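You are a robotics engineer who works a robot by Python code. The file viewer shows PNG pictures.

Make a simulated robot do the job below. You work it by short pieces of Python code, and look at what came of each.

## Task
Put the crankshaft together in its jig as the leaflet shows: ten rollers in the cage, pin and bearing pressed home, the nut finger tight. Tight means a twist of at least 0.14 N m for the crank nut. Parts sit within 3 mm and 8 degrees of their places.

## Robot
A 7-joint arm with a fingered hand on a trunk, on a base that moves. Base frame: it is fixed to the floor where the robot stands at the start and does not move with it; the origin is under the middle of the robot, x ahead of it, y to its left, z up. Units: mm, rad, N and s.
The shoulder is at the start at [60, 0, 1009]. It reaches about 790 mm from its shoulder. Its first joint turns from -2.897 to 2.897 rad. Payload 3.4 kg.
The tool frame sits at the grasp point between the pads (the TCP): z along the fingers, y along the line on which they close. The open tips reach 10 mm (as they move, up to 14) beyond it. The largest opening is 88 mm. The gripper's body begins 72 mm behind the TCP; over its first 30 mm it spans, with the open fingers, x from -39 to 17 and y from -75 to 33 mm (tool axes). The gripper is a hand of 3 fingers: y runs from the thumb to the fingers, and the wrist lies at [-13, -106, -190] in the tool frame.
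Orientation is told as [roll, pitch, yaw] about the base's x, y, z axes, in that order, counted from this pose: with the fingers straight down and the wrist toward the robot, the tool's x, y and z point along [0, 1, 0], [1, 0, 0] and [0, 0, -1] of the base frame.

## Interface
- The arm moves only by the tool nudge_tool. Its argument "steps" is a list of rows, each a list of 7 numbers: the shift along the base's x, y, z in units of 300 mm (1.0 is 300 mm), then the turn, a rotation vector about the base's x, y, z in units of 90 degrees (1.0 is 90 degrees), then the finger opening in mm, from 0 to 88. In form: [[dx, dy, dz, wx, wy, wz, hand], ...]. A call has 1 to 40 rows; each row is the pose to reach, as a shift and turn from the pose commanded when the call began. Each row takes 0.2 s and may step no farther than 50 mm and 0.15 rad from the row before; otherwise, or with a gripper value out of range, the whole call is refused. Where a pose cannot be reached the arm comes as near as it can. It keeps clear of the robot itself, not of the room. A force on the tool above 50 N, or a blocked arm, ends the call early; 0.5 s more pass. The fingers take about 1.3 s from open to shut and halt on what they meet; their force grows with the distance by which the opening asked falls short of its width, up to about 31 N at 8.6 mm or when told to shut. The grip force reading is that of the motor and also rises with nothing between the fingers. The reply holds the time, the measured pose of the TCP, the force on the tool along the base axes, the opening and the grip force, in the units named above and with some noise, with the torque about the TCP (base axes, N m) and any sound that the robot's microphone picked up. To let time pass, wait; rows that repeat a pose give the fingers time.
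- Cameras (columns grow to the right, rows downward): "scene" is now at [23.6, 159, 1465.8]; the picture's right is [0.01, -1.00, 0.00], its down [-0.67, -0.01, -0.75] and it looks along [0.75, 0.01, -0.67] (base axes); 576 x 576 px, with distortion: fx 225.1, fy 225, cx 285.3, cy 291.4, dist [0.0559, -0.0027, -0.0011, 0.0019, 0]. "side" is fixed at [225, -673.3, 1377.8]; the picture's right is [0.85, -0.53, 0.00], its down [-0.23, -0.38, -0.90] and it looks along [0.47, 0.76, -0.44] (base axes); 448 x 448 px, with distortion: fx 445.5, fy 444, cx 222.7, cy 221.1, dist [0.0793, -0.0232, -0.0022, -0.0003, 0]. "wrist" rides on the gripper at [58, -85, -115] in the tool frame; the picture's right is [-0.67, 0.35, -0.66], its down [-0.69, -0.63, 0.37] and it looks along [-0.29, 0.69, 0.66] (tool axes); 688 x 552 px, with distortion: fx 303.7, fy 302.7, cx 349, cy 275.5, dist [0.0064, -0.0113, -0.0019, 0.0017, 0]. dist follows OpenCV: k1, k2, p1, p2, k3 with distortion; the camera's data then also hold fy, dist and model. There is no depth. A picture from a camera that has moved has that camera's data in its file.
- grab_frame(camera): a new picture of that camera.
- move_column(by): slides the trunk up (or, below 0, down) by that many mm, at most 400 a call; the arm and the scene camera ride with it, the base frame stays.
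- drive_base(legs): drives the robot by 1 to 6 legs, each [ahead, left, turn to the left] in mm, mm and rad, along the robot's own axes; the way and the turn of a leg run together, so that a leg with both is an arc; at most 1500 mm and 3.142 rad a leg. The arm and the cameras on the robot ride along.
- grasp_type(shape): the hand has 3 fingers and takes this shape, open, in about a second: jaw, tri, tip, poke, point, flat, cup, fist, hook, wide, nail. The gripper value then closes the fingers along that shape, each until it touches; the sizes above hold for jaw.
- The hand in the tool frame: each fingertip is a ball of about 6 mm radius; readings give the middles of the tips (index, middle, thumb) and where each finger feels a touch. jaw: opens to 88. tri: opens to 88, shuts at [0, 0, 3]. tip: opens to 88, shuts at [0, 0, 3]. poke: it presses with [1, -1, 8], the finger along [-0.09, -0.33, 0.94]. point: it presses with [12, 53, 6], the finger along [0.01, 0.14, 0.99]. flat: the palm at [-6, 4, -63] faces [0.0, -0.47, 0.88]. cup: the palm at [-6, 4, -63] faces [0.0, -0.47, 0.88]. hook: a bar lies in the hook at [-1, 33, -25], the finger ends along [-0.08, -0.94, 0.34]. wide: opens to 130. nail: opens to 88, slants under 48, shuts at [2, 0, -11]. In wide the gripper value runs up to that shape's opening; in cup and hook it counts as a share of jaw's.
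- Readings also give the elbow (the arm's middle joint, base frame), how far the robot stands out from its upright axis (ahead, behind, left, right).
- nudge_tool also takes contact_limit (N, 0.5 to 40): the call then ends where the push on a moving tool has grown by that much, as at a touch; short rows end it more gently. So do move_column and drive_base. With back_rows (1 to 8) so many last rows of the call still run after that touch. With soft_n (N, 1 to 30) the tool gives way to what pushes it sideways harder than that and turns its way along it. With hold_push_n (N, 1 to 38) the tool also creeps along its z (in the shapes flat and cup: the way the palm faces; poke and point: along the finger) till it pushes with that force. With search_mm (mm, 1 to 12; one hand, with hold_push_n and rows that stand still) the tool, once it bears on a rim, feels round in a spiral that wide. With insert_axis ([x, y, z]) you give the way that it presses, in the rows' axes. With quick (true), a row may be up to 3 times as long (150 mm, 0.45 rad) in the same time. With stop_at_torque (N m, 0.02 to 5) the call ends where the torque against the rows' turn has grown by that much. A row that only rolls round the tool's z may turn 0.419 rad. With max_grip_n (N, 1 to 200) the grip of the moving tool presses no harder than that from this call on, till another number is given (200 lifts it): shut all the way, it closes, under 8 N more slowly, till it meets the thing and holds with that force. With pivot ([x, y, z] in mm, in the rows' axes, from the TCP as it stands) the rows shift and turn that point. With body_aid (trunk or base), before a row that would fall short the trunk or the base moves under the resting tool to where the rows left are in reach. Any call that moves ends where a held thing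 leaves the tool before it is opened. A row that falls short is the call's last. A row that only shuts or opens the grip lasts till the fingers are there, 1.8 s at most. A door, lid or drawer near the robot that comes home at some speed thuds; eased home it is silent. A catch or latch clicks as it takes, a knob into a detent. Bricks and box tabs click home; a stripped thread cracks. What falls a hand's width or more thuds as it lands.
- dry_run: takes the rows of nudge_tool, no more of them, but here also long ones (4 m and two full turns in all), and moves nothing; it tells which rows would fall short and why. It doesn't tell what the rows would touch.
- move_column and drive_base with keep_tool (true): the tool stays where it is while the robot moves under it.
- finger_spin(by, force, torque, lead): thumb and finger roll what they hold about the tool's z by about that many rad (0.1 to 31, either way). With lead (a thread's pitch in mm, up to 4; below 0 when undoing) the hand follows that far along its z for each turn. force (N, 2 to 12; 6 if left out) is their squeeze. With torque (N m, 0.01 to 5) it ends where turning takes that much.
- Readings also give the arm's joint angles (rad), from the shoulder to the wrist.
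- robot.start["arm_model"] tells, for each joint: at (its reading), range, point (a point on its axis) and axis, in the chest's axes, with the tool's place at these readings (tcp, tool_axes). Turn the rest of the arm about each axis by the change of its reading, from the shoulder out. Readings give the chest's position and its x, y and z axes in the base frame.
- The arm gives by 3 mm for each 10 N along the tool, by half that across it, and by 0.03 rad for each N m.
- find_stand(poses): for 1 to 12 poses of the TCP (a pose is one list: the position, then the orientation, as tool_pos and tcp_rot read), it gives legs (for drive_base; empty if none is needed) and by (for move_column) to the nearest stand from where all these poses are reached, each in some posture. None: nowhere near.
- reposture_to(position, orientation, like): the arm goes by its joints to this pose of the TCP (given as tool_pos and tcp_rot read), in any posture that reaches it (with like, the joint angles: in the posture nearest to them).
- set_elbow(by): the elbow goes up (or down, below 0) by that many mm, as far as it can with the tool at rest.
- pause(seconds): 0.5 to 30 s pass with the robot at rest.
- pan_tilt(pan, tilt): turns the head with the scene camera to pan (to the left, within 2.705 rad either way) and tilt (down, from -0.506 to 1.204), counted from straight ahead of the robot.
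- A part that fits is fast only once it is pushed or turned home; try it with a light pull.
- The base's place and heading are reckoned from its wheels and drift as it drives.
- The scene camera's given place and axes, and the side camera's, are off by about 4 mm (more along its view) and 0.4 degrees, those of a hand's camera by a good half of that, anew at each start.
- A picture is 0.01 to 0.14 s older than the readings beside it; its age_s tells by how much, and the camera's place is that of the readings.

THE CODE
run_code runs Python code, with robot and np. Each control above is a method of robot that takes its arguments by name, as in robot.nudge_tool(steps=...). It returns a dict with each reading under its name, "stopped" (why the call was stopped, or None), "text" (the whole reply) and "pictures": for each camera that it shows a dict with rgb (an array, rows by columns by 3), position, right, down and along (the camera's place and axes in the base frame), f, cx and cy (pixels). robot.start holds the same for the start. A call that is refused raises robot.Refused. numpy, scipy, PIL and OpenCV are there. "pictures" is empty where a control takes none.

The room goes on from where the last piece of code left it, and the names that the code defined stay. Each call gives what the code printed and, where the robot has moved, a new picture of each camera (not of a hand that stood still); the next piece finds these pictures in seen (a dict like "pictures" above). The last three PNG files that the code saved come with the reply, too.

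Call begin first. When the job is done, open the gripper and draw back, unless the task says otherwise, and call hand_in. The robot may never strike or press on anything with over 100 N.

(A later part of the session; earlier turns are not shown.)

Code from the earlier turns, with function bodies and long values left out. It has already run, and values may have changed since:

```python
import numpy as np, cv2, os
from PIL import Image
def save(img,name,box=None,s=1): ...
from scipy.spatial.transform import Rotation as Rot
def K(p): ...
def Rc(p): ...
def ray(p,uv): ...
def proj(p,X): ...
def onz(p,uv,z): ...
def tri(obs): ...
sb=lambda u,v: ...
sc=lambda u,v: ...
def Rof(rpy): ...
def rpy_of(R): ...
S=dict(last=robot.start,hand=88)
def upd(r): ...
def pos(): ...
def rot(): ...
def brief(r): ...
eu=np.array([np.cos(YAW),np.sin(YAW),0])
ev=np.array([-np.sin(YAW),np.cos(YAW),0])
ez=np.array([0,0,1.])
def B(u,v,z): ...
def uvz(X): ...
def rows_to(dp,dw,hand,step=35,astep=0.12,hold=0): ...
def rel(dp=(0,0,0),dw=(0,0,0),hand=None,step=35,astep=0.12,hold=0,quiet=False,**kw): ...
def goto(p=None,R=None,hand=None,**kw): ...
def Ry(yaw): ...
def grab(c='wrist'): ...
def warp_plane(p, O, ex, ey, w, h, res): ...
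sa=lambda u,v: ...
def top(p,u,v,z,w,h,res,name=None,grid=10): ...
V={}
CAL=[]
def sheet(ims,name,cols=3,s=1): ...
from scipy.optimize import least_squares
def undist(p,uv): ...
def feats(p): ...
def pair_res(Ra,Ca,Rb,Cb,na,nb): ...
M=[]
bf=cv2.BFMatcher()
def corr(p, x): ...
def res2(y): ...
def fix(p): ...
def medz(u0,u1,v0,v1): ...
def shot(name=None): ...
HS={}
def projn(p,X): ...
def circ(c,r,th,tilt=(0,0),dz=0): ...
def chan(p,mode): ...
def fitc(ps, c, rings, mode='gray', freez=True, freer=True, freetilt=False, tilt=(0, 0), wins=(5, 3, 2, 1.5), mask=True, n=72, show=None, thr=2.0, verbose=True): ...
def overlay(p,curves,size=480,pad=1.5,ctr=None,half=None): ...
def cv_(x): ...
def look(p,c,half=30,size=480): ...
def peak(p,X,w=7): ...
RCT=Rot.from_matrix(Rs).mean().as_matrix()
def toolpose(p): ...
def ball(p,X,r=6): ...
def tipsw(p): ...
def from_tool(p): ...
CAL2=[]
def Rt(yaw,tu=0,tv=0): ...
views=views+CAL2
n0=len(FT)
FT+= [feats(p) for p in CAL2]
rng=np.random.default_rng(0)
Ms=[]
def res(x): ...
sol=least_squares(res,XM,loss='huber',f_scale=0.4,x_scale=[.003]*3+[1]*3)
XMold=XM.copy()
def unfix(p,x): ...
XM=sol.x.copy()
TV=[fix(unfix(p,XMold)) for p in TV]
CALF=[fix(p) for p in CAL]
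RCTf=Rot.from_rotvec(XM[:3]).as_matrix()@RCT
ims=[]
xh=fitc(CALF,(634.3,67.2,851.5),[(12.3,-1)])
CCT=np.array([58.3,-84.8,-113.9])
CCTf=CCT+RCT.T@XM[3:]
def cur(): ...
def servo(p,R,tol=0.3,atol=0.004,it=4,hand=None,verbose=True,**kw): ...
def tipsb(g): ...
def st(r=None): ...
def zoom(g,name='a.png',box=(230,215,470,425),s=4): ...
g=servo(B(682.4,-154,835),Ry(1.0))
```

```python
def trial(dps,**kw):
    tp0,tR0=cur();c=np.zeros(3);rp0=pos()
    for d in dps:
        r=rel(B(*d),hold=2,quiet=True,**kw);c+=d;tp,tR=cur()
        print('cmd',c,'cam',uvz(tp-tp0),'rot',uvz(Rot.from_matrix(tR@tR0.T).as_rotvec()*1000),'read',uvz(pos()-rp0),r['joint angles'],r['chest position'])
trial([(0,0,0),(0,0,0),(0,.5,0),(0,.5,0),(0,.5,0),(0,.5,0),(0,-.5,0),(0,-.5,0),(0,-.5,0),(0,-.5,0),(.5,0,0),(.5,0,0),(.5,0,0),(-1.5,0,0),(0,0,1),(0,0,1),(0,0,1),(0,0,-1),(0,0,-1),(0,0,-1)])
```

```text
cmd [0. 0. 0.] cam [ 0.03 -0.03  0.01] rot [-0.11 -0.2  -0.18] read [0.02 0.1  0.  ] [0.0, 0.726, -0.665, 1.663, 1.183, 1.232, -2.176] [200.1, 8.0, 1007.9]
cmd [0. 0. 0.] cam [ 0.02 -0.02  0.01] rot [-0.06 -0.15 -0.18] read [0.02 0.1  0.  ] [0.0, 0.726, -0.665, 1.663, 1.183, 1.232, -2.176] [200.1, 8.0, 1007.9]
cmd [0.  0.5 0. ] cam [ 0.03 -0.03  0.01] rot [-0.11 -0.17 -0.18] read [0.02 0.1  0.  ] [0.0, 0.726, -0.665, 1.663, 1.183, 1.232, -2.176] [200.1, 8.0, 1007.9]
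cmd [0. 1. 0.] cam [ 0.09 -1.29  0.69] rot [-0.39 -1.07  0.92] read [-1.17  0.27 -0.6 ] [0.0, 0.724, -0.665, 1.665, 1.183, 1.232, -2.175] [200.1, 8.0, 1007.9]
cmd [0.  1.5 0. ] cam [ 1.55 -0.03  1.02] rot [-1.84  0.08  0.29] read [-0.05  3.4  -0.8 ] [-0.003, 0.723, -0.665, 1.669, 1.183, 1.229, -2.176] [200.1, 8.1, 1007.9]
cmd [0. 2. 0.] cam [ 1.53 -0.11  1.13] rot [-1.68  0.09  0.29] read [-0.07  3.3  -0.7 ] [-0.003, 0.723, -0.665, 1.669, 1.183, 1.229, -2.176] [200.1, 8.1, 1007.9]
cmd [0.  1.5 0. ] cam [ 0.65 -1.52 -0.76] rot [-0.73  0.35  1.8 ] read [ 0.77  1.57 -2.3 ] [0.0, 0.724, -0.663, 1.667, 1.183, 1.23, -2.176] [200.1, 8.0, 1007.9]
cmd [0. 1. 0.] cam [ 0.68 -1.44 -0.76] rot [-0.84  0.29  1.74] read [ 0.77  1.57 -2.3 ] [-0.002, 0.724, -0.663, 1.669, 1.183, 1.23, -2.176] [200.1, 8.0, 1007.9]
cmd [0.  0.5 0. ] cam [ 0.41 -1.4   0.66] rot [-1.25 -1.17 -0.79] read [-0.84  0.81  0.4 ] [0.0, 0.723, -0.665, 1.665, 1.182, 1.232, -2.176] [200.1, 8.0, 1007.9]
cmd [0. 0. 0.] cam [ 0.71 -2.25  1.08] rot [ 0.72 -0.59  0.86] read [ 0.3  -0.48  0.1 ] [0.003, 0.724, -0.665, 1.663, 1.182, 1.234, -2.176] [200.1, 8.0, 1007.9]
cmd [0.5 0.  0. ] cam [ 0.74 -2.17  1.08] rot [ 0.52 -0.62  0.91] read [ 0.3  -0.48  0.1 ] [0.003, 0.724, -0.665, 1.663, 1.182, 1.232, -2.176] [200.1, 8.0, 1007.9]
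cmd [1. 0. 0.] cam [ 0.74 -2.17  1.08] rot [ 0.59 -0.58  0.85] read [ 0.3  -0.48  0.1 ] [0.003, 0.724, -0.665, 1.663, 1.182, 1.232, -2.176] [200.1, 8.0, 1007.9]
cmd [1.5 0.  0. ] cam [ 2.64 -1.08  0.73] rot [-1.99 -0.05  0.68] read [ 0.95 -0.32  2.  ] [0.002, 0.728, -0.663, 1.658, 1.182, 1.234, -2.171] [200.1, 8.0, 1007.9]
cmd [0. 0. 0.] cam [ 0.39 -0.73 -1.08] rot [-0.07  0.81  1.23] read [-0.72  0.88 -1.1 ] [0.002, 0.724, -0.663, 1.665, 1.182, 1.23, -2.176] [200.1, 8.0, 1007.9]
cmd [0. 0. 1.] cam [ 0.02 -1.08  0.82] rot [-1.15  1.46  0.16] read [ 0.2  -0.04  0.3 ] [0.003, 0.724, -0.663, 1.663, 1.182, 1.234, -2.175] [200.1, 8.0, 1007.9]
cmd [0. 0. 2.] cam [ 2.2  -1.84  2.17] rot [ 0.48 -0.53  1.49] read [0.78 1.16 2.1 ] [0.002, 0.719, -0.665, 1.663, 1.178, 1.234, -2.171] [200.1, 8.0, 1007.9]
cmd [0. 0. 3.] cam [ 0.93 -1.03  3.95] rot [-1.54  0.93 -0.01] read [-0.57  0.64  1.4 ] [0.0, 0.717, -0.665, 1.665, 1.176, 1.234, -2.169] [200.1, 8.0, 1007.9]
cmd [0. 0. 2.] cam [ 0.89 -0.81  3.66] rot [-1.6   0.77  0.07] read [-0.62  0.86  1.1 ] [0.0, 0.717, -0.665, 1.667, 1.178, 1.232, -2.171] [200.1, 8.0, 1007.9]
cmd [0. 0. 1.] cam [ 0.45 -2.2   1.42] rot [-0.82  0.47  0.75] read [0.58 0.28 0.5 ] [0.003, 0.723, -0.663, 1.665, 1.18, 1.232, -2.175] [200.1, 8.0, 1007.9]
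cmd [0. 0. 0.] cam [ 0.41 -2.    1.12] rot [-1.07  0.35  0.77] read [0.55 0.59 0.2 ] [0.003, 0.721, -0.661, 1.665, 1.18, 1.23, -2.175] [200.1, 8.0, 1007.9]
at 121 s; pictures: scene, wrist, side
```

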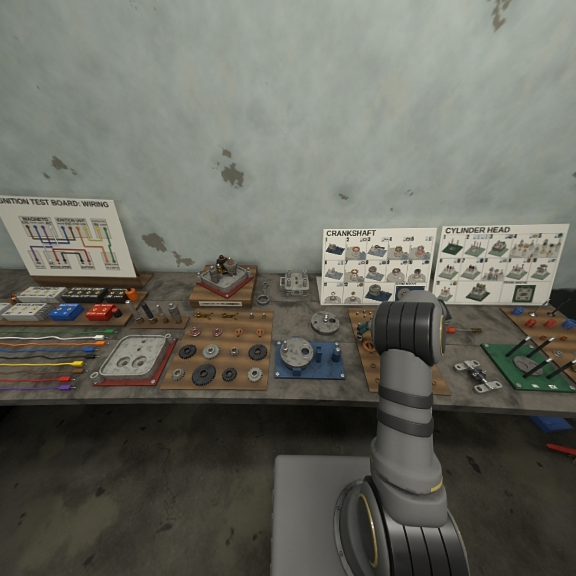

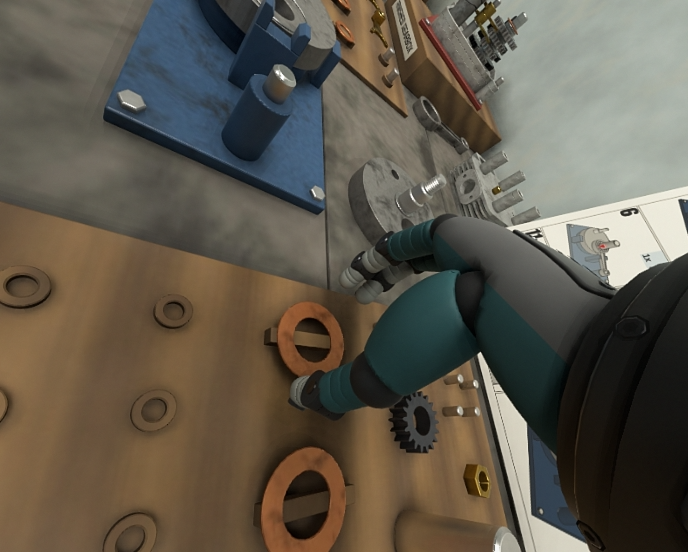

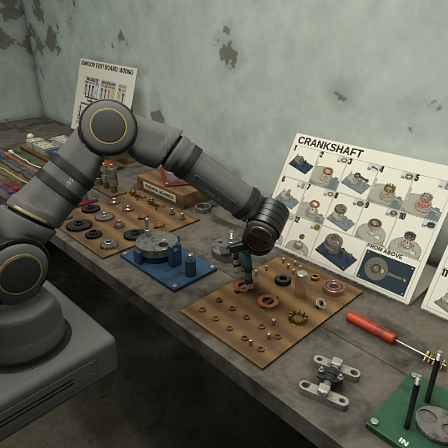

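```python
def withpose(p,tp,tR):
    q=dict(p);R=RCTf@tR.T;q['right'],q['down'],q['along']=R;q['position']=tp+tR@CCTf;return q
tp0,tR0=cur();c=np.zeros(3);x0=None
for d in [(0,0,0),(0,.5,0),(0,.5,0),(0,.5,0),(0,.5,0),(0,-.5,0),(0,-.5,0),(0,-.5,0),(0,-.5,0),(.5,0,0),(.5,0,0),(.5,0,0),(-.5,0,0),(-.5,0,0),(-.5,0,0),(0,0,1),(0,0,1),(0,0,-1),(0,0,-1)]:
    r=rel(B(*d),hold=2,quiet=True);c+=d;tp,tR=cur()
    x=fitc([withpose(S['g'],tp0+c[2]*ez,tR0)],(681.5,-153,815.4),[(21.85,1),(12.3,-1)],mode='red',freez=False,mask=False,verbose=False,wins=(7,4,2,2))
    if x0 is None: x0=x
    print('cmd',c,'cam',uvz(tp-tp0),'picture',x0[:2]-x[:2],2*x[5:])
```

```text
cmd [0. 0. 0.] cam [0. 0. 0.] picture [0. 0.] [43.77 24.67]
cmd [0.  0.5 0. ] cam [-0.06  1.8  -1.05] picture [-0.31  0.17] [43.8  24.73]
cmd [0. 1. 0.] cam [-0.07  1.82 -1.05] picture [-0.28  0.17] [43.86 24.7 ]
cmd [0.  1.5 0. ] cam [-0.08  1.72 -1.04] picture [-0.27  0.19] [43.88 24.69]
cmd [0. 2. 0.] cam [-0.68  2.15 -1.4 ] picture [-0.54  1.32] [43.87 24.8 ]
cmd [0.  1.5 0. ] cam [-0.7   2.07 -1.39] picture [-0.59  1.3 ] [43.97 24.81]
cmd [0. 1. 0.] cam [-0.23  1.54 -0.58] picture [-0.88  0.42] [44.04 24.79]
cmd [0.  0.5 0. ] cam [-0.2   1.64 -0.57] picture [-0.83  0.5 ] [44.07 24.72]
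cmd [0. 0. 0.] cam [-0.2   1.63 -0.57] picture [-0.83  0.49] [44.1  24.77]
cmd [0.5 0.  0. ] cam [ 0.71 -0.12 -1.21] picture [ 0.55 -0.07] [43.8  24.58]
cmd [1. 0. 0.] cam [ 1.35  1.59 -1.05] picture [1.25 0.08] [43.91 24.72]
cmd [1.5 0.  0. ] cam [ 1.37  1.59 -1.04] picture [1.28 0.01] [43.82 24.7 ]
cmd [1. 0. 0.] cam [ 1.37  1.59 -1.04] picture [1.28 0.03] [43.82 24.75]
cmd [0.5 0.  0. ] cam [-0.05  1.89 -0.26] picture [0.06 0.21] [43.99 24.79]
cmd [0. 0. 0.] cam [-0.4   0.63 -0.81] picture [ 0.49 -0.37] [43.7  24.65]
cmd [0. 0. 1.] cam [-0.89  0.54  0.42] picture [-1.06 -0.01] [43.95 24.7 ]
cmd [0. 0. 2.] cam [0.24 0.59 1.25] picture [-0.03 -0.43] [43.79 24.69]
cmd [0. 0. 1.] cam [-0.71  1.72  0.  ] picture [-0.63  0.03] [44.   24.76]
cmd [0. 0. 0.] cam [-0.86  1.97 -0.4 ] picture [-0.26  0.48] [43.72 24.6 ]
at 135 s; pictures: scene, wrist, side
```

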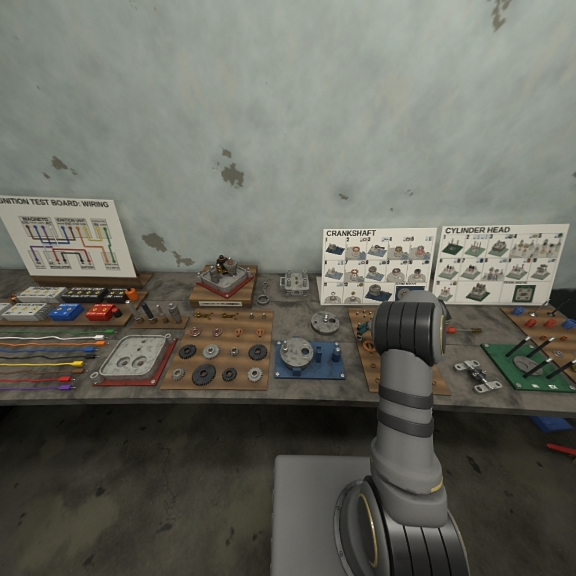

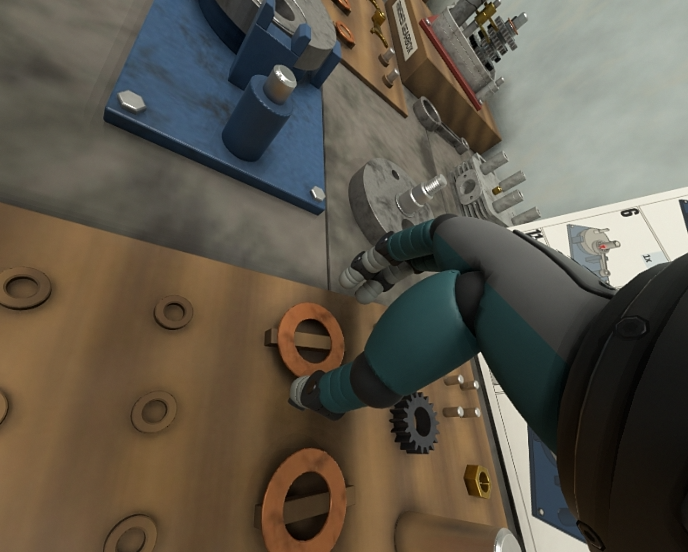

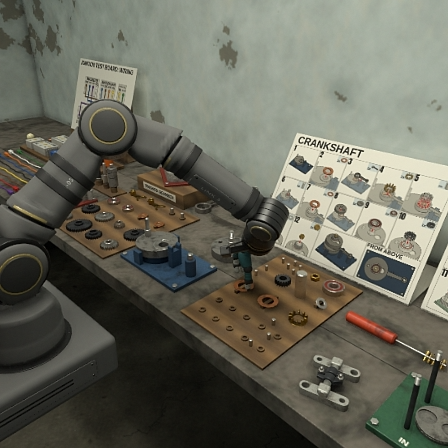

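```python
def sync(w=1.0):
    tp,tR=cur();m=0.6*tp+0.4*pos()
    if w>=1 or 'cp' not in S: S['cp']=m;S['cR']=tR
    else:
        S['cp']=S['cp']+w*(m-S['cp']);S['cR']=Rot.from_rotvec(w*Rot.from_matrix(tR@S['cR'].T).as_rotvec()).as_matrix()@S['cR']
    return S['g']
def mv(p=None,R=None,d=None,hand=None,hold=2,w=0.25,quiet=False,**kw):
    # p: bench coords; d: bench delta
    dp=B(*d) if d is not None else (np.zeros(3) if p is None else B(*p)-S['cp'])
    dw=np.zeros(3) if R is None else Rot.from_matrix(R@S['cR'].T).as_rotvec()
    r=rel(dp,dw,hand=hand,hold=hold,quiet=True,**kw)
    S['cp']=S['cp']+dp;S['cR']=Rot.from_rotvec(dw).as_matrix()@S['cR']
    odd=r['stopped'] or 'hold_push_n' in kw or 'soft_n' in kw or 'short' in r['text']
    g=sync(1.0 if odd else w)
    if not quiet or odd:
        print('at',uvz(toolpose(g)[0]),'cmd',uvz(S['cp']),end=' ');st(r)
    return g
def intool(g,c):
    tp,tR=toolpose(g);return tR.T@(B(*c)-tp)
def outof(g,t):
    tp,tR=toolpose(g);return uvz(tp+tR@np.array(t,float))
sync()
g=mv(R=Ry(1.0),d=(0,0,-8))
x=fitc([g],(682,-153.5,815.4),[(21.85,1),(12.3,-1)],mode='red',freez=False,mask=False);t=intool(g,x[:3]);print(t)
e=uvz(S['cR']@(t-np.array([0,0.4,3.8])));print(e)
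g=mv(d=e,step=3,hand=52)
x=fitc([g],(682,-153.5,815.4),[(21.85,1),(12.3,-1)],mode='red',freez=False,mask=False);t=intool(g,x[:3]);print(t)
zoom(g)
```

```text
at [ 683.07 -153.49  826.28] cmd [ 682.36 -153.18  827.35] t 135.5 gap 58.1 grip 0.0 tips [[6.8, 35.0, 4.0], [-6.8, 35.5, 2.9], [-0.3, -34.5, 3.2]] touch None F [0.12, 0.08, 0.1] T [-0.05, 0.01, 0.01] stop None
c [ 682.31 -154.37  815.4 ] tilt [0. 0.] dia [43.55 24.52] n 130 med 0.13
[ 0.2  -1.14 10.88]
[-1.   -1.19 -7.08]
at [ 681.92 -155.04  820.47] cmd [ 681.74 -154.58  820.36] t 136.6 gap 53.6 grip 0.1 tips [[7.3, 31.3, 3.5], [-6.7, 31.5, 3.1], [0.2, -32.4, 2.9]] touch None F [0.0, 0.22, -0.37] T [-0.01, -0.02, -0.01] stop None
c [ 681.37 -153.42  815.4 ] tilt [0. 0.] dia [43.75 24.53] n 129 med 0.13
[1.35 1.06 5.07]
at 137 s; pictures: scene, wrist, side, a.png
```

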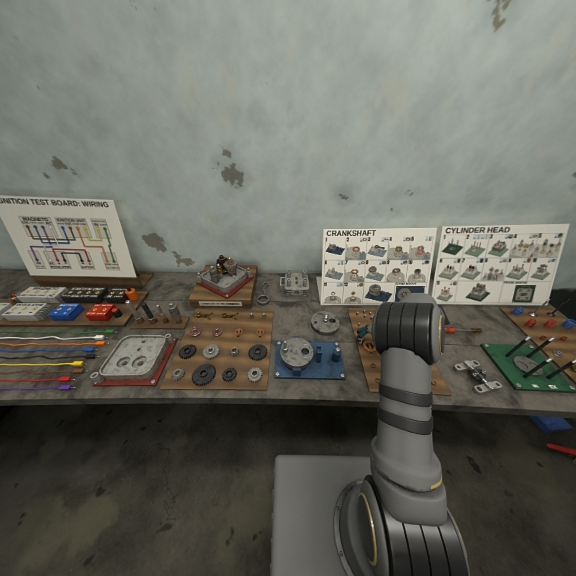

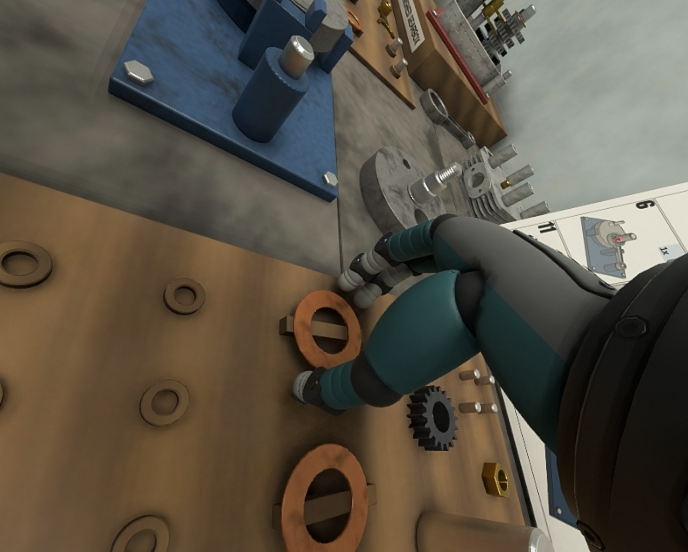

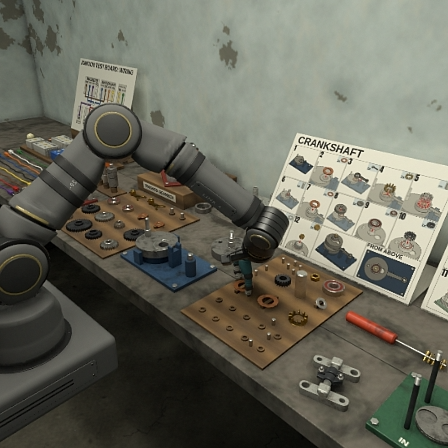

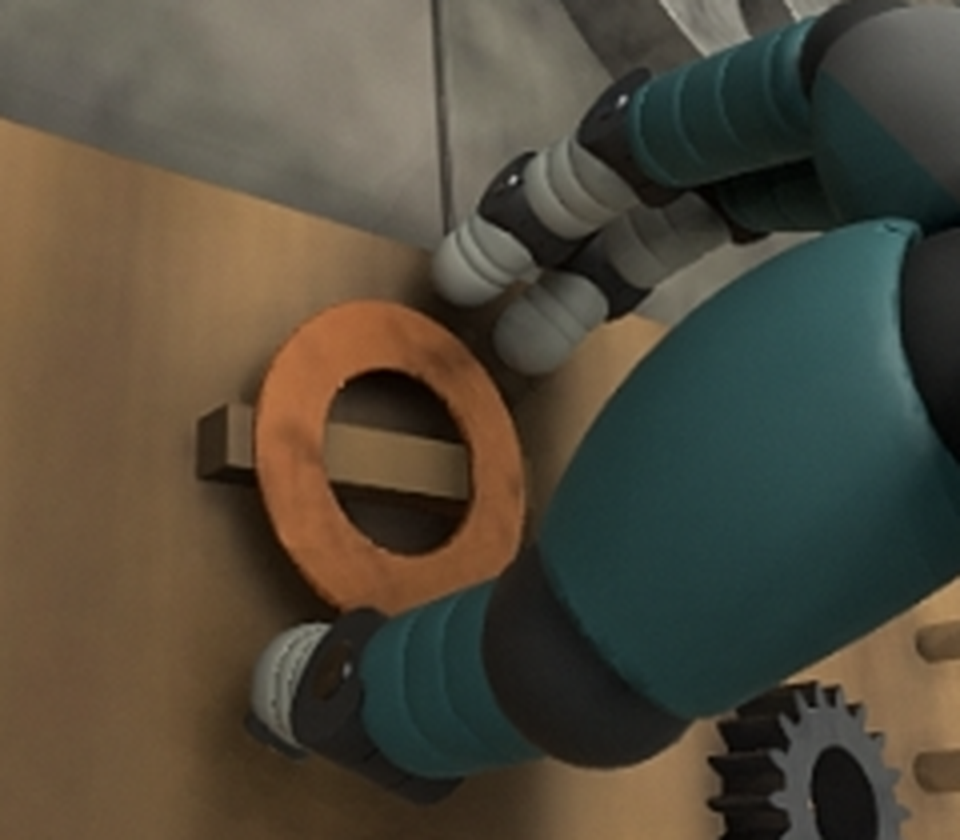

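```python
e=uvz(S['cR']@(t-np.array([0,0.4,3.6])));print(e)
g=mv(d=e,step=3)
x=fitc([g],(682,-153.5,815.4),[(21.85,1),(12.3,-1)],mode='red',freez=False,mask=False);t=intool(g,x[:3]);print(t)
g=mv(hand=0,max_grip_n=5,hold=3)
x=fitc([g],x[:3],[(21.85,1),(12.3,-1)],mode='red',freez=False,mask=False);t=intool(g,x[:3]);print(t)
g0=g
g=mv(d=(0,0,20),step=6)
x=fitc([g],outof(g,t),[(21.85,1),(12.3,-1)],mode='red',freez=True,freer=False,freetilt=True,mask=False);t2=intool(g,x[:3]);print(t2)
def pair(gs,name='a.png',box=(250,235,430,425),s=4): sheet([np.array(Image.fromarray(q['rgb']).crop(box).resize((int((box[2]-box[0])*s),int((box[3]-box[1])*s)),Image.LANCZOS)) for q in gs],name,min(len(gs),3))
pair([g0,g])
```

```text
[-0.78  1.29 -1.47]
at [ 681.37 -153.52  818.71] cmd [ 681.11 -153.38  818.8 ] t 137.3 gap 53.6 grip 0.1 tips [[7.3, 31.3, 3.5], [-6.7, 31.5, 3.1], [0.2, -32.4, 2.9]] touch None F [-0.39, -0.35, -0.24] T [-0.02, -0.05, 0.01] stop None
c [ 682.17 -153.31  815.4 ] tilt [0. 0.] dia [43.73 24.56] n 124 med 0.13
[-0.56  0.61  3.31]
at [ 681.39 -153.76  818.78] cmd [ 681.56 -153.89  818.63] t 139.1 gap 26.3 grip 0.0 tips [[6.7, 16.8, 2.5], [-7.4, 16.5, 3.0], [0.4, -19.9, 2.0]] touch [None, None, [3.1, -20.3, 9.4]] F [0.03, -0.04, 0.33] T [0.0, 0.02, 0.0] stop stopped in row 4: the held thing left the tool; the commanded pose is now the measured one
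c [ 684.39 -154.48  815.4 ] tilt [0. 0.] dia [43.84 23.1 ] n 39 med 0.61
[-2.9   1.01  3.39]
at [ 680.74 -153.04  838.92] cmd [ 681.36 -153.7   838.71] t 140.9 gap 1.9 grip 3.2 tips [[6.8, 1.8, 3.4], [-7.5, 5.8, 3.7], [0.0, -12.2, 1.8]] touch [[5.3, -1.9, -3.4], None, [2.9, -7.3, 3.4]] F [0.0, -0.17, 0.3] T [-0.04, -0.02, -0.03] stop None
c [ 669.54 -158.3   851.82] tilt [-12.37   5.78] dia [43.7 24.6] n 34 med 0.19
[  6.52 -10.48 -12.92]
at 141 s; pictures: scene, wrist, side, a.png
```

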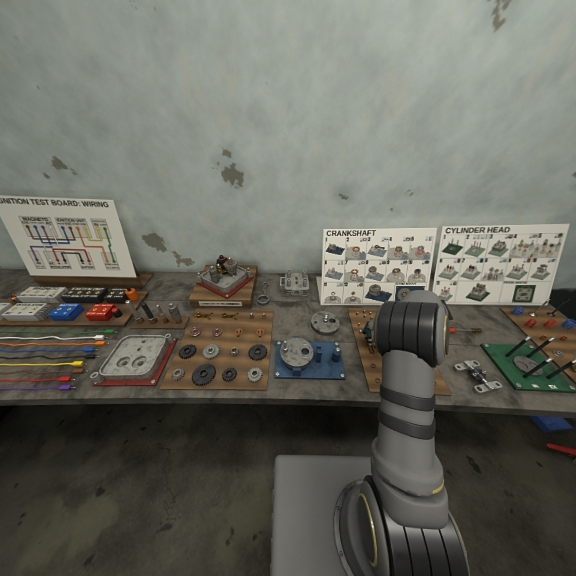

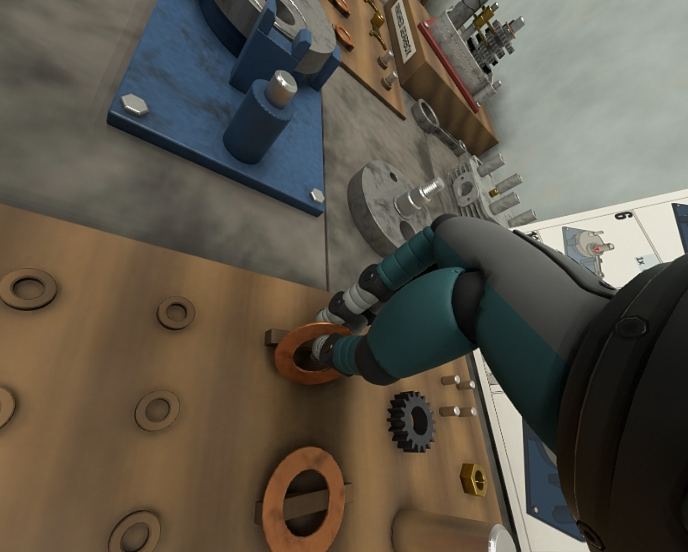

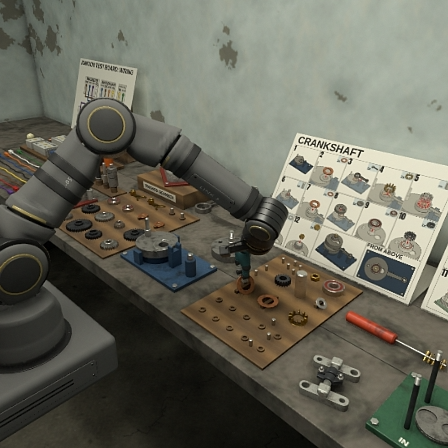

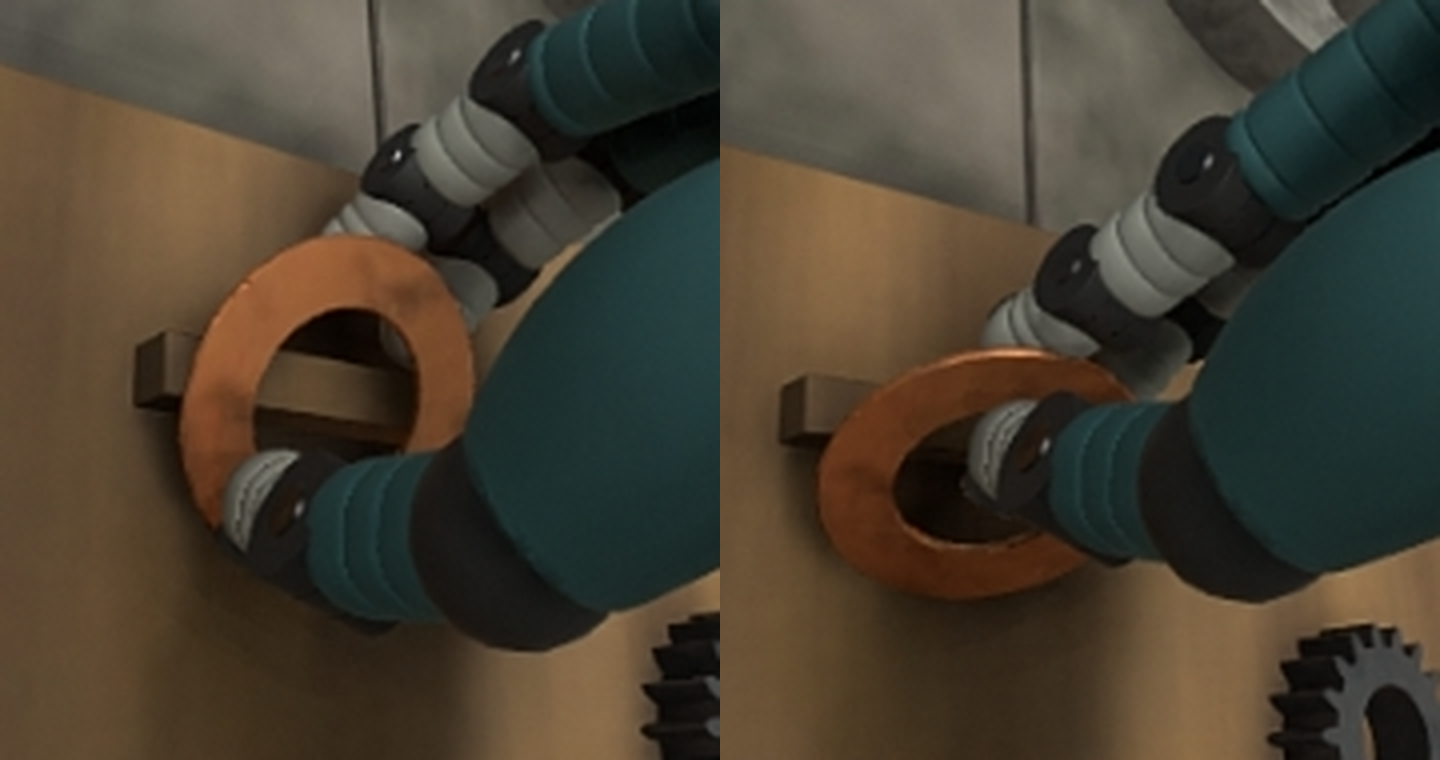

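```python
g=mv(d=(0,0,12),step=6)
g1=mv((640,-84,850),R=Ry(0),step=12,astep=0.06)
g=mv(d=(0,0,-18),step=3,contact_limit=1.5)
pair([g1,g])
```

```text
at [ 680.8  -154.91  851.36] cmd [ 681.32 -153.92  850.82] t 141.9 gap 1.0 grip 4.9 tips [[7.4, -2.2, 1.7], [-7.4, 3.2, 1.8], [0.3, -9.3, 2.7]] touch [[6.4, -3.7, 1.4], [-8.1, -1.1, 1.1], [2.2, -5.6, 1.4]] F [-0.07, 0.62, -0.17] T [0.0, 0.01, 0.02] stop None
at [639.75 -82.54 849.22] cmd [639.86 -83.86 849.83] t 145.8 gap 1.0 grip 5.2 tips [[6.3, -2.7, 2.5], [-8.5, 2.5, 1.1], [0.8, -8.0, 1.7]] touch [[7.7, -4.3, -0.1], [-8.8, -2.9, -1.5], [1.1, -4.1, -0.9]] F [0.33, -0.14, 0.26] T [-0.01, -0.01, -0.04] stop None
at [638.22 -82.34 830.8 ] cmd [639.62 -83.62 831.61] t 147.6 gap 1.1 grip 4.5 tips [[6.3, -2.7, 2.5], [-8.5, 2.5, 1.1], [0.8, -8.0, 1.7]] touch [[6.7, -4.4, -1.7], [-8.6, -3.0, -1.6], [0.8, -4.0, -1.7]] F [0.03, 0.13, -0.01] T [0.01, 0.02, 0.02] stop None
at 148 s; pictures: scene, wrist, side, a.png
```

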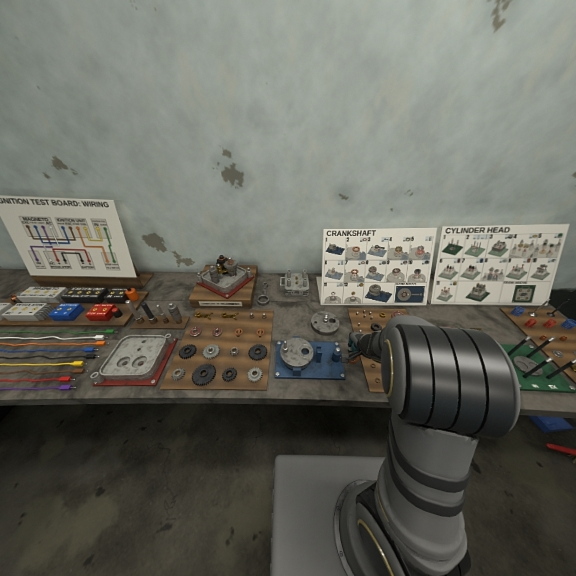

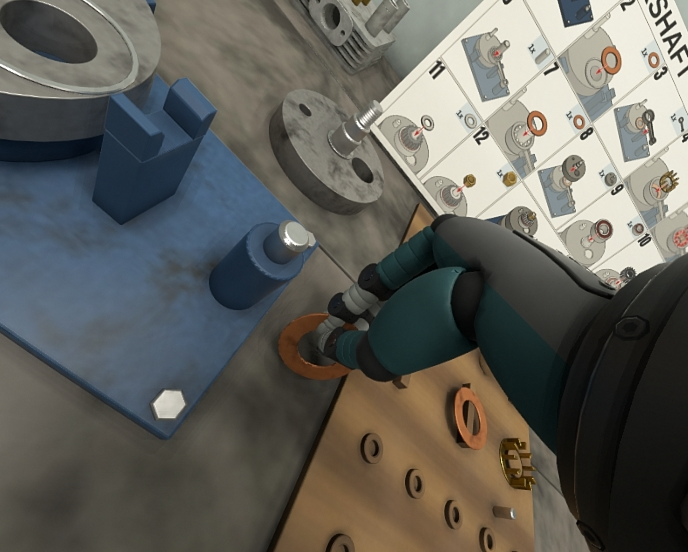

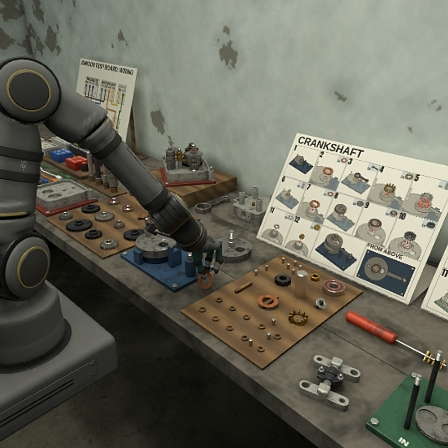

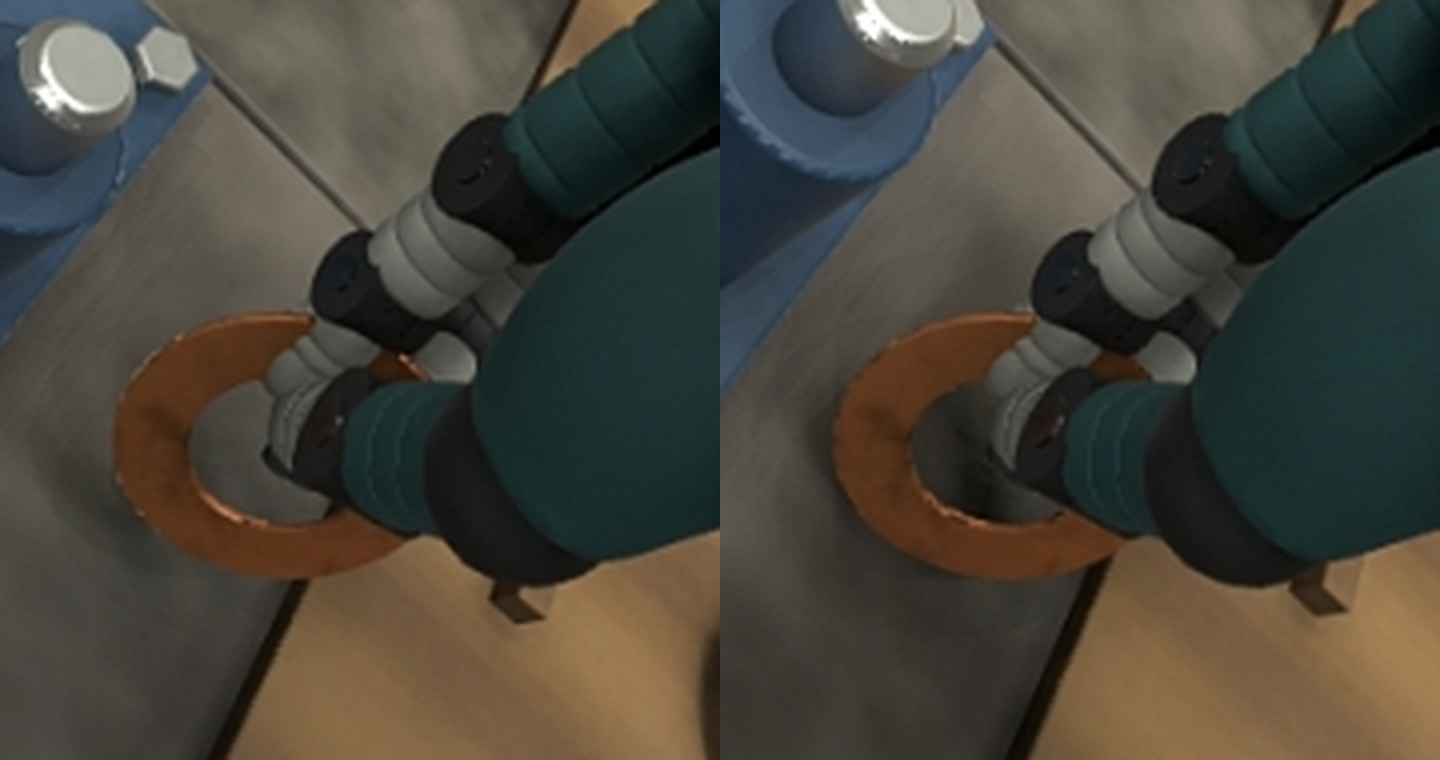

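```python
g=mv(d=(0,0,-8),step=1.5,contact_limit=1.2)
ga=mv(d=(7,0,-1),step=1.5,max_grip_n=2)
gb=mv(d=(5,0,-1),step=1.5,hand=8)
gc=mv(d=(0,0,0),hand=22)
pair([ga,gb,gc],s=3)
```

```text
at [639.48 -84.5  824.85] cmd [639.72 -83.87 823.88] t 149.6 gap 0.0 grip 5.0 tips [[5.9, -5.1, 1.4], [-7.7, 2.0, 2.1], [-1.7, -5.4, 0.4]] touch [[5.2, -4.2, -13.3], None, None] F [0.2, -0.31, 0.14] T [0.0, 0.03, 0.0] stop None
at [646.54 -84.14 823.73] cmd [646.69 -83.93 823.1 ] t 151.1 gap 0.0 grip 2.2 tips [[6.7, -3.4, 1.8], [-6.7, 2.8, 3.2], [0.0, -6.2, 2.2]] touch None F [0.06, 0.03, 0.05] T [0.01, -0.01, -0.02] stop None
at [650.96 -83.41 821.97] cmd [651.62 -83.76 822.11] t 152.4 gap 6.3 grip 0.1 tips [[7.5, 10.1, 3.5], [-6.7, 9.8, 2.7], [0.1, -10.0, 3.0]] touch None F [0.21, 0.11, -0.19] T [0.0, -0.04, 0.0] stop None
at [651.   -83.43 822.11] cmd [651.58 -83.64 822.16] t 153.8 gap 19.4 grip 0.0 tips [[7.3, 17.4, 4.0], [-7.2, 16.8, 2.1], [-0.5, -17.1, 2.4]] touch None F [-0.19, -0.22, -0.34] T [0.05, 0.03, -0.01] stop None
at 154 s; pictures: scene, wrist, side, a.png
```

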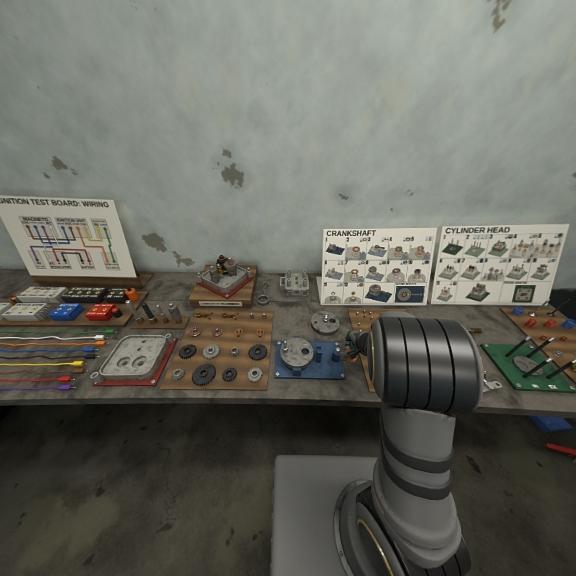

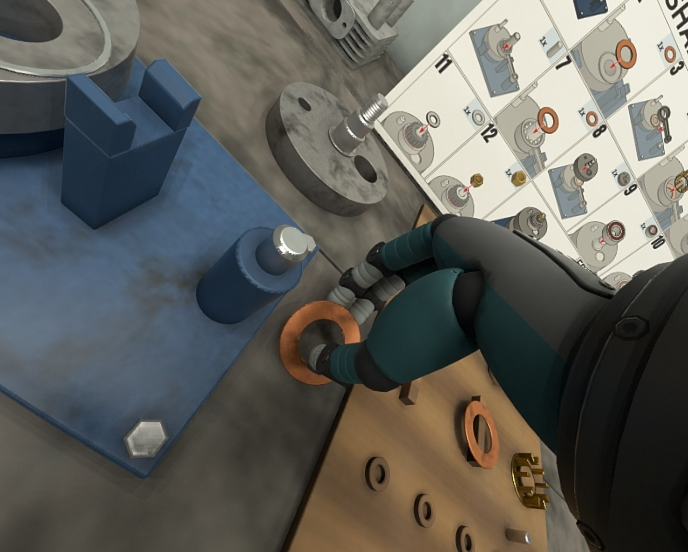

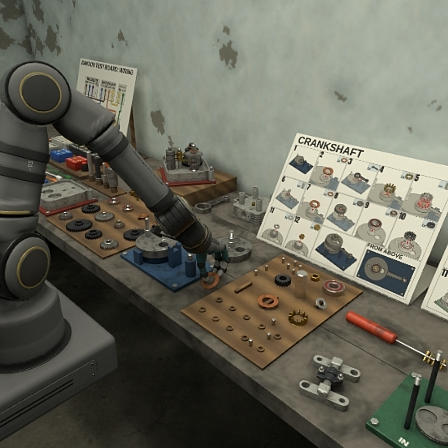

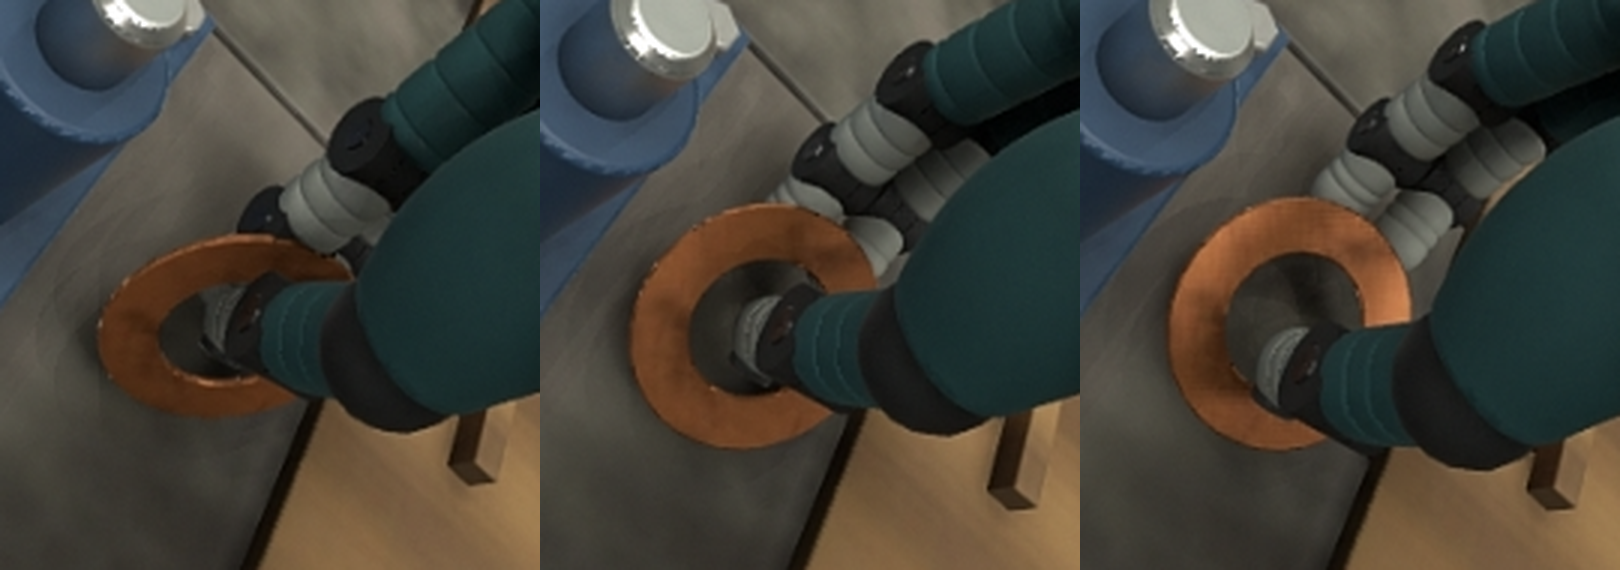

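```python
ga=mv(d=(4,0,0),step=1.5,hand=34)
gb=mv(d=(0,0,0),hand=54)
g=mv(d=(0,0,30),step=8)
upd(robot.grasp_type(shape='nail'))
g=mv(hand=54)
pair([ga,gb,g],s=3)
top(g,650,-84,803,100,100,8,'b.png')
```

```text
at [656.28 -82.55 821.63] cmd [655.72 -83.47 822.14] t 154.9 gap 31.5 grip 0.1 tips [[7.5, 22.5, 4.5], [-6.3, 23.2, 3.5], [-1.5, -23.8, 2.8]] touch None F [0.09, -0.03, -0.13] T [0.01, 0.0, 0.01] stop None
at [656.18 -82.51 821.62] cmd [655.8  -83.34 822.13] t 156.1 gap 55.1 grip 0.1 tips [[6.9, 31.9, 3.3], [-6.8, 32.9, 3.0], [0.1, -33.7, 2.8]] touch None F [0.23, -0.03, -0.06] T [0.02, -0.03, -0.08] stop None
at [654.53 -84.73 851.92] cmd [655.6 -83.7 852.1] t 157.4 gap 55.1 grip 0.0 tips [[6.9, 31.9, 3.3], [-6.8, 32.9, 3.0], [0.1, -33.7, 2.8]] touch None F [-0.21, -0.18, 0.01] T [-0.01, 0.0, 0.01] stop None
at [654.48 -84.72 851.68] cmd [655.44 -83.97 852.01] t 159.7 gap 57.7 grip 2.2 tips [[0.0, 32.8, -5.1], [-7.8, -3.0, -41.9], [-0.1, -32.9, -6.4]] touch None F [0.0, 0.24, -0.05] T [-0.01, -0.04, 0.0] stop None
at 160 s; pictures: scene, wrist, side, a.png, b.png
```

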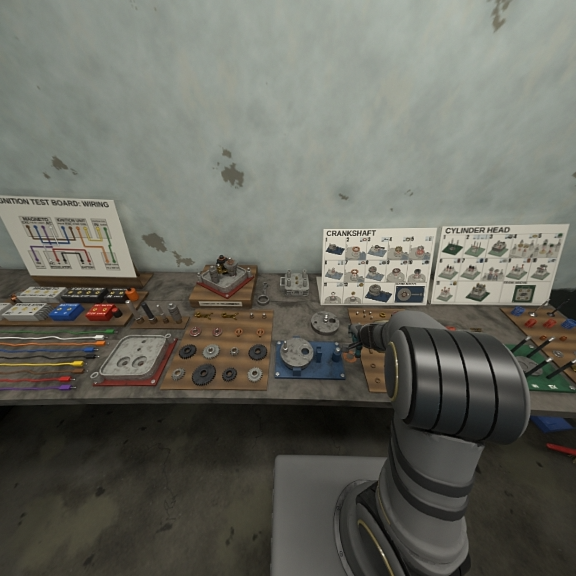

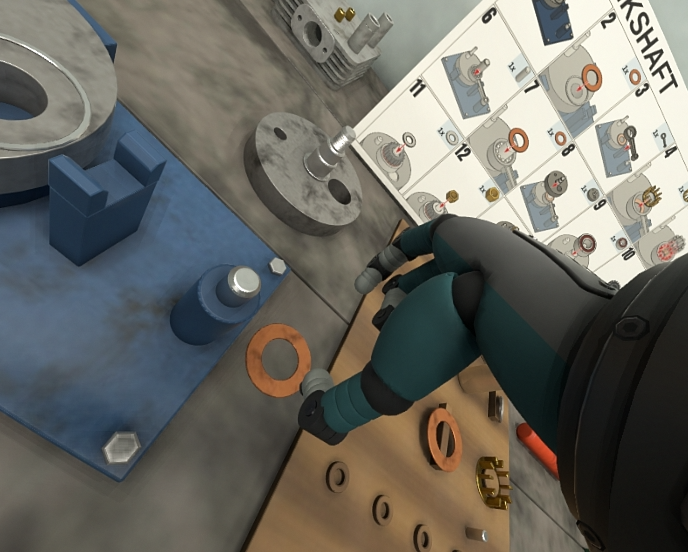

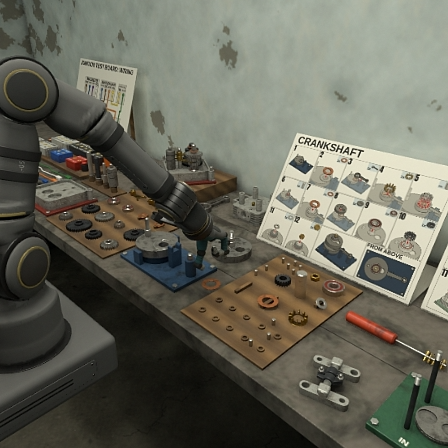

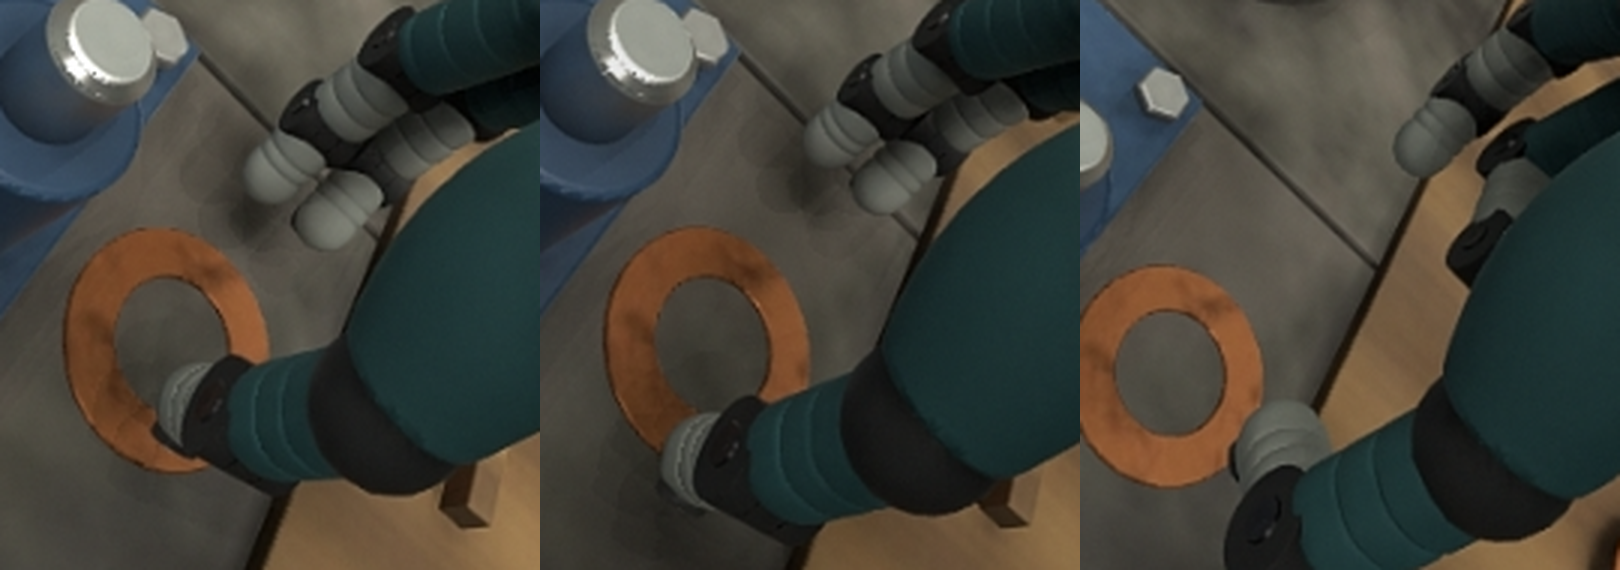

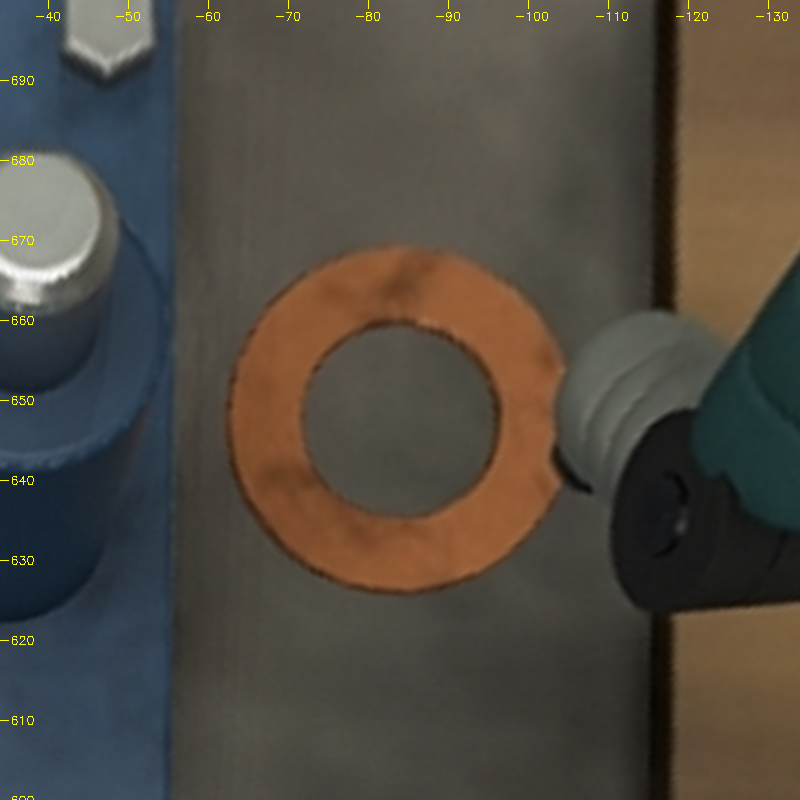

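```python
WR=[(21.85,1),(12.3,-1)]
g=mv(hand=49,max_grip_n=10,hold=3)
x=fitc([g],(647.5,-84,803),WR,mode='red',freez=False,mask=False)
g=mv((x[0],x[1]-1,812),Ry(0),step=10)
x=fitc([g],x[:3],WR,mode='red',freez=False,mask=False);t=intool(g,x[:3]);print(t)
tm=np.mean(np.array(g['tips'])[::2],0);e=uvz(S['cR']@(t-tm));e[2]=0;print(e)
g=mv(d=e+[0,0,-3])
g=mv(d=(0,0,-16),step=1.5,contact_limit=3)
x=fitc([g],x[:3],WR,mode='red',freez=False,mask=False);t=intool(g,x[:3]);print(t)
zoom(g)
```

```text
at [654.48 -84.72 851.68] cmd [655.31 -84.17 851.94] t 161.5 gap 49.0 grip 0.1 tips [[-0.6, 31.1, -9.6], [-7.3, -3.1, -38.9], [-0.2, -31.5, -10.3]] touch None F [-0.08, 0.05, -0.05] T [0.01, -0.01, 0.03] stop None
c [647.48 -84.04 803.  ] tilt [0. 0.] dia [43.07 24.48] n 144 med 0.12
at [649.46 -83.74 812.97] cmd [648.03 -84.85 812.24] t 163.0 gap 49.0 grip 0.0 tips [[-0.6, 31.1, -9.6], [-7.3, -3.1, -38.9], [-0.2, -31.5, -10.3]] touch None F [-0.03, -0.15, 0.25] T [0.0, -0.02, 0.0] stop None
c [648.46 -81.45 803.  ] tilt [0. 0.] dia [42.99 24.36] n 135 med 0.13
[ 2.29 -1.05  9.96]
[-0.82  2.69  0.  ]
at [647.54 -82.52 809.56] cmd [647.44 -82.18 809.38] t 163.7 gap 49.0 grip 0.1 tips [[-0.6, 31.1, -9.6], [-7.3, -3.1, -38.9], [-0.2, -31.5, -10.3]] touch None F [0.0, -0.23, -0.02] T [0.01, 0.0, 0.0] stop None
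at [647.75 -80.73 796.08] cmd [647.66 -80.74 796.89] t 166.4 gap 49.3 grip 0.0 tips [[-0.6, 31.1, -9.6], [-7.3, -3.1, -38.9], [-0.2, -31.5, -11.4]] touch [None, None, [-2.6, -27.6, -2.2]] F [0.3, 0.5, 1.5] T [-0.01, 0.01, -0.02] stop stopped in row 11: the force on the tool changed by as much as was asked; the commanded pose now lies on the row's line, as far along as the tool got
c [647.8  -81.88 803.  ] tilt [0. 0.] dia [42.74 24.2 ] n 139 med 0.13
[-1.15  0.08 -6.92]
at 166 s; pictures: scene, wrist, side, a.png
```

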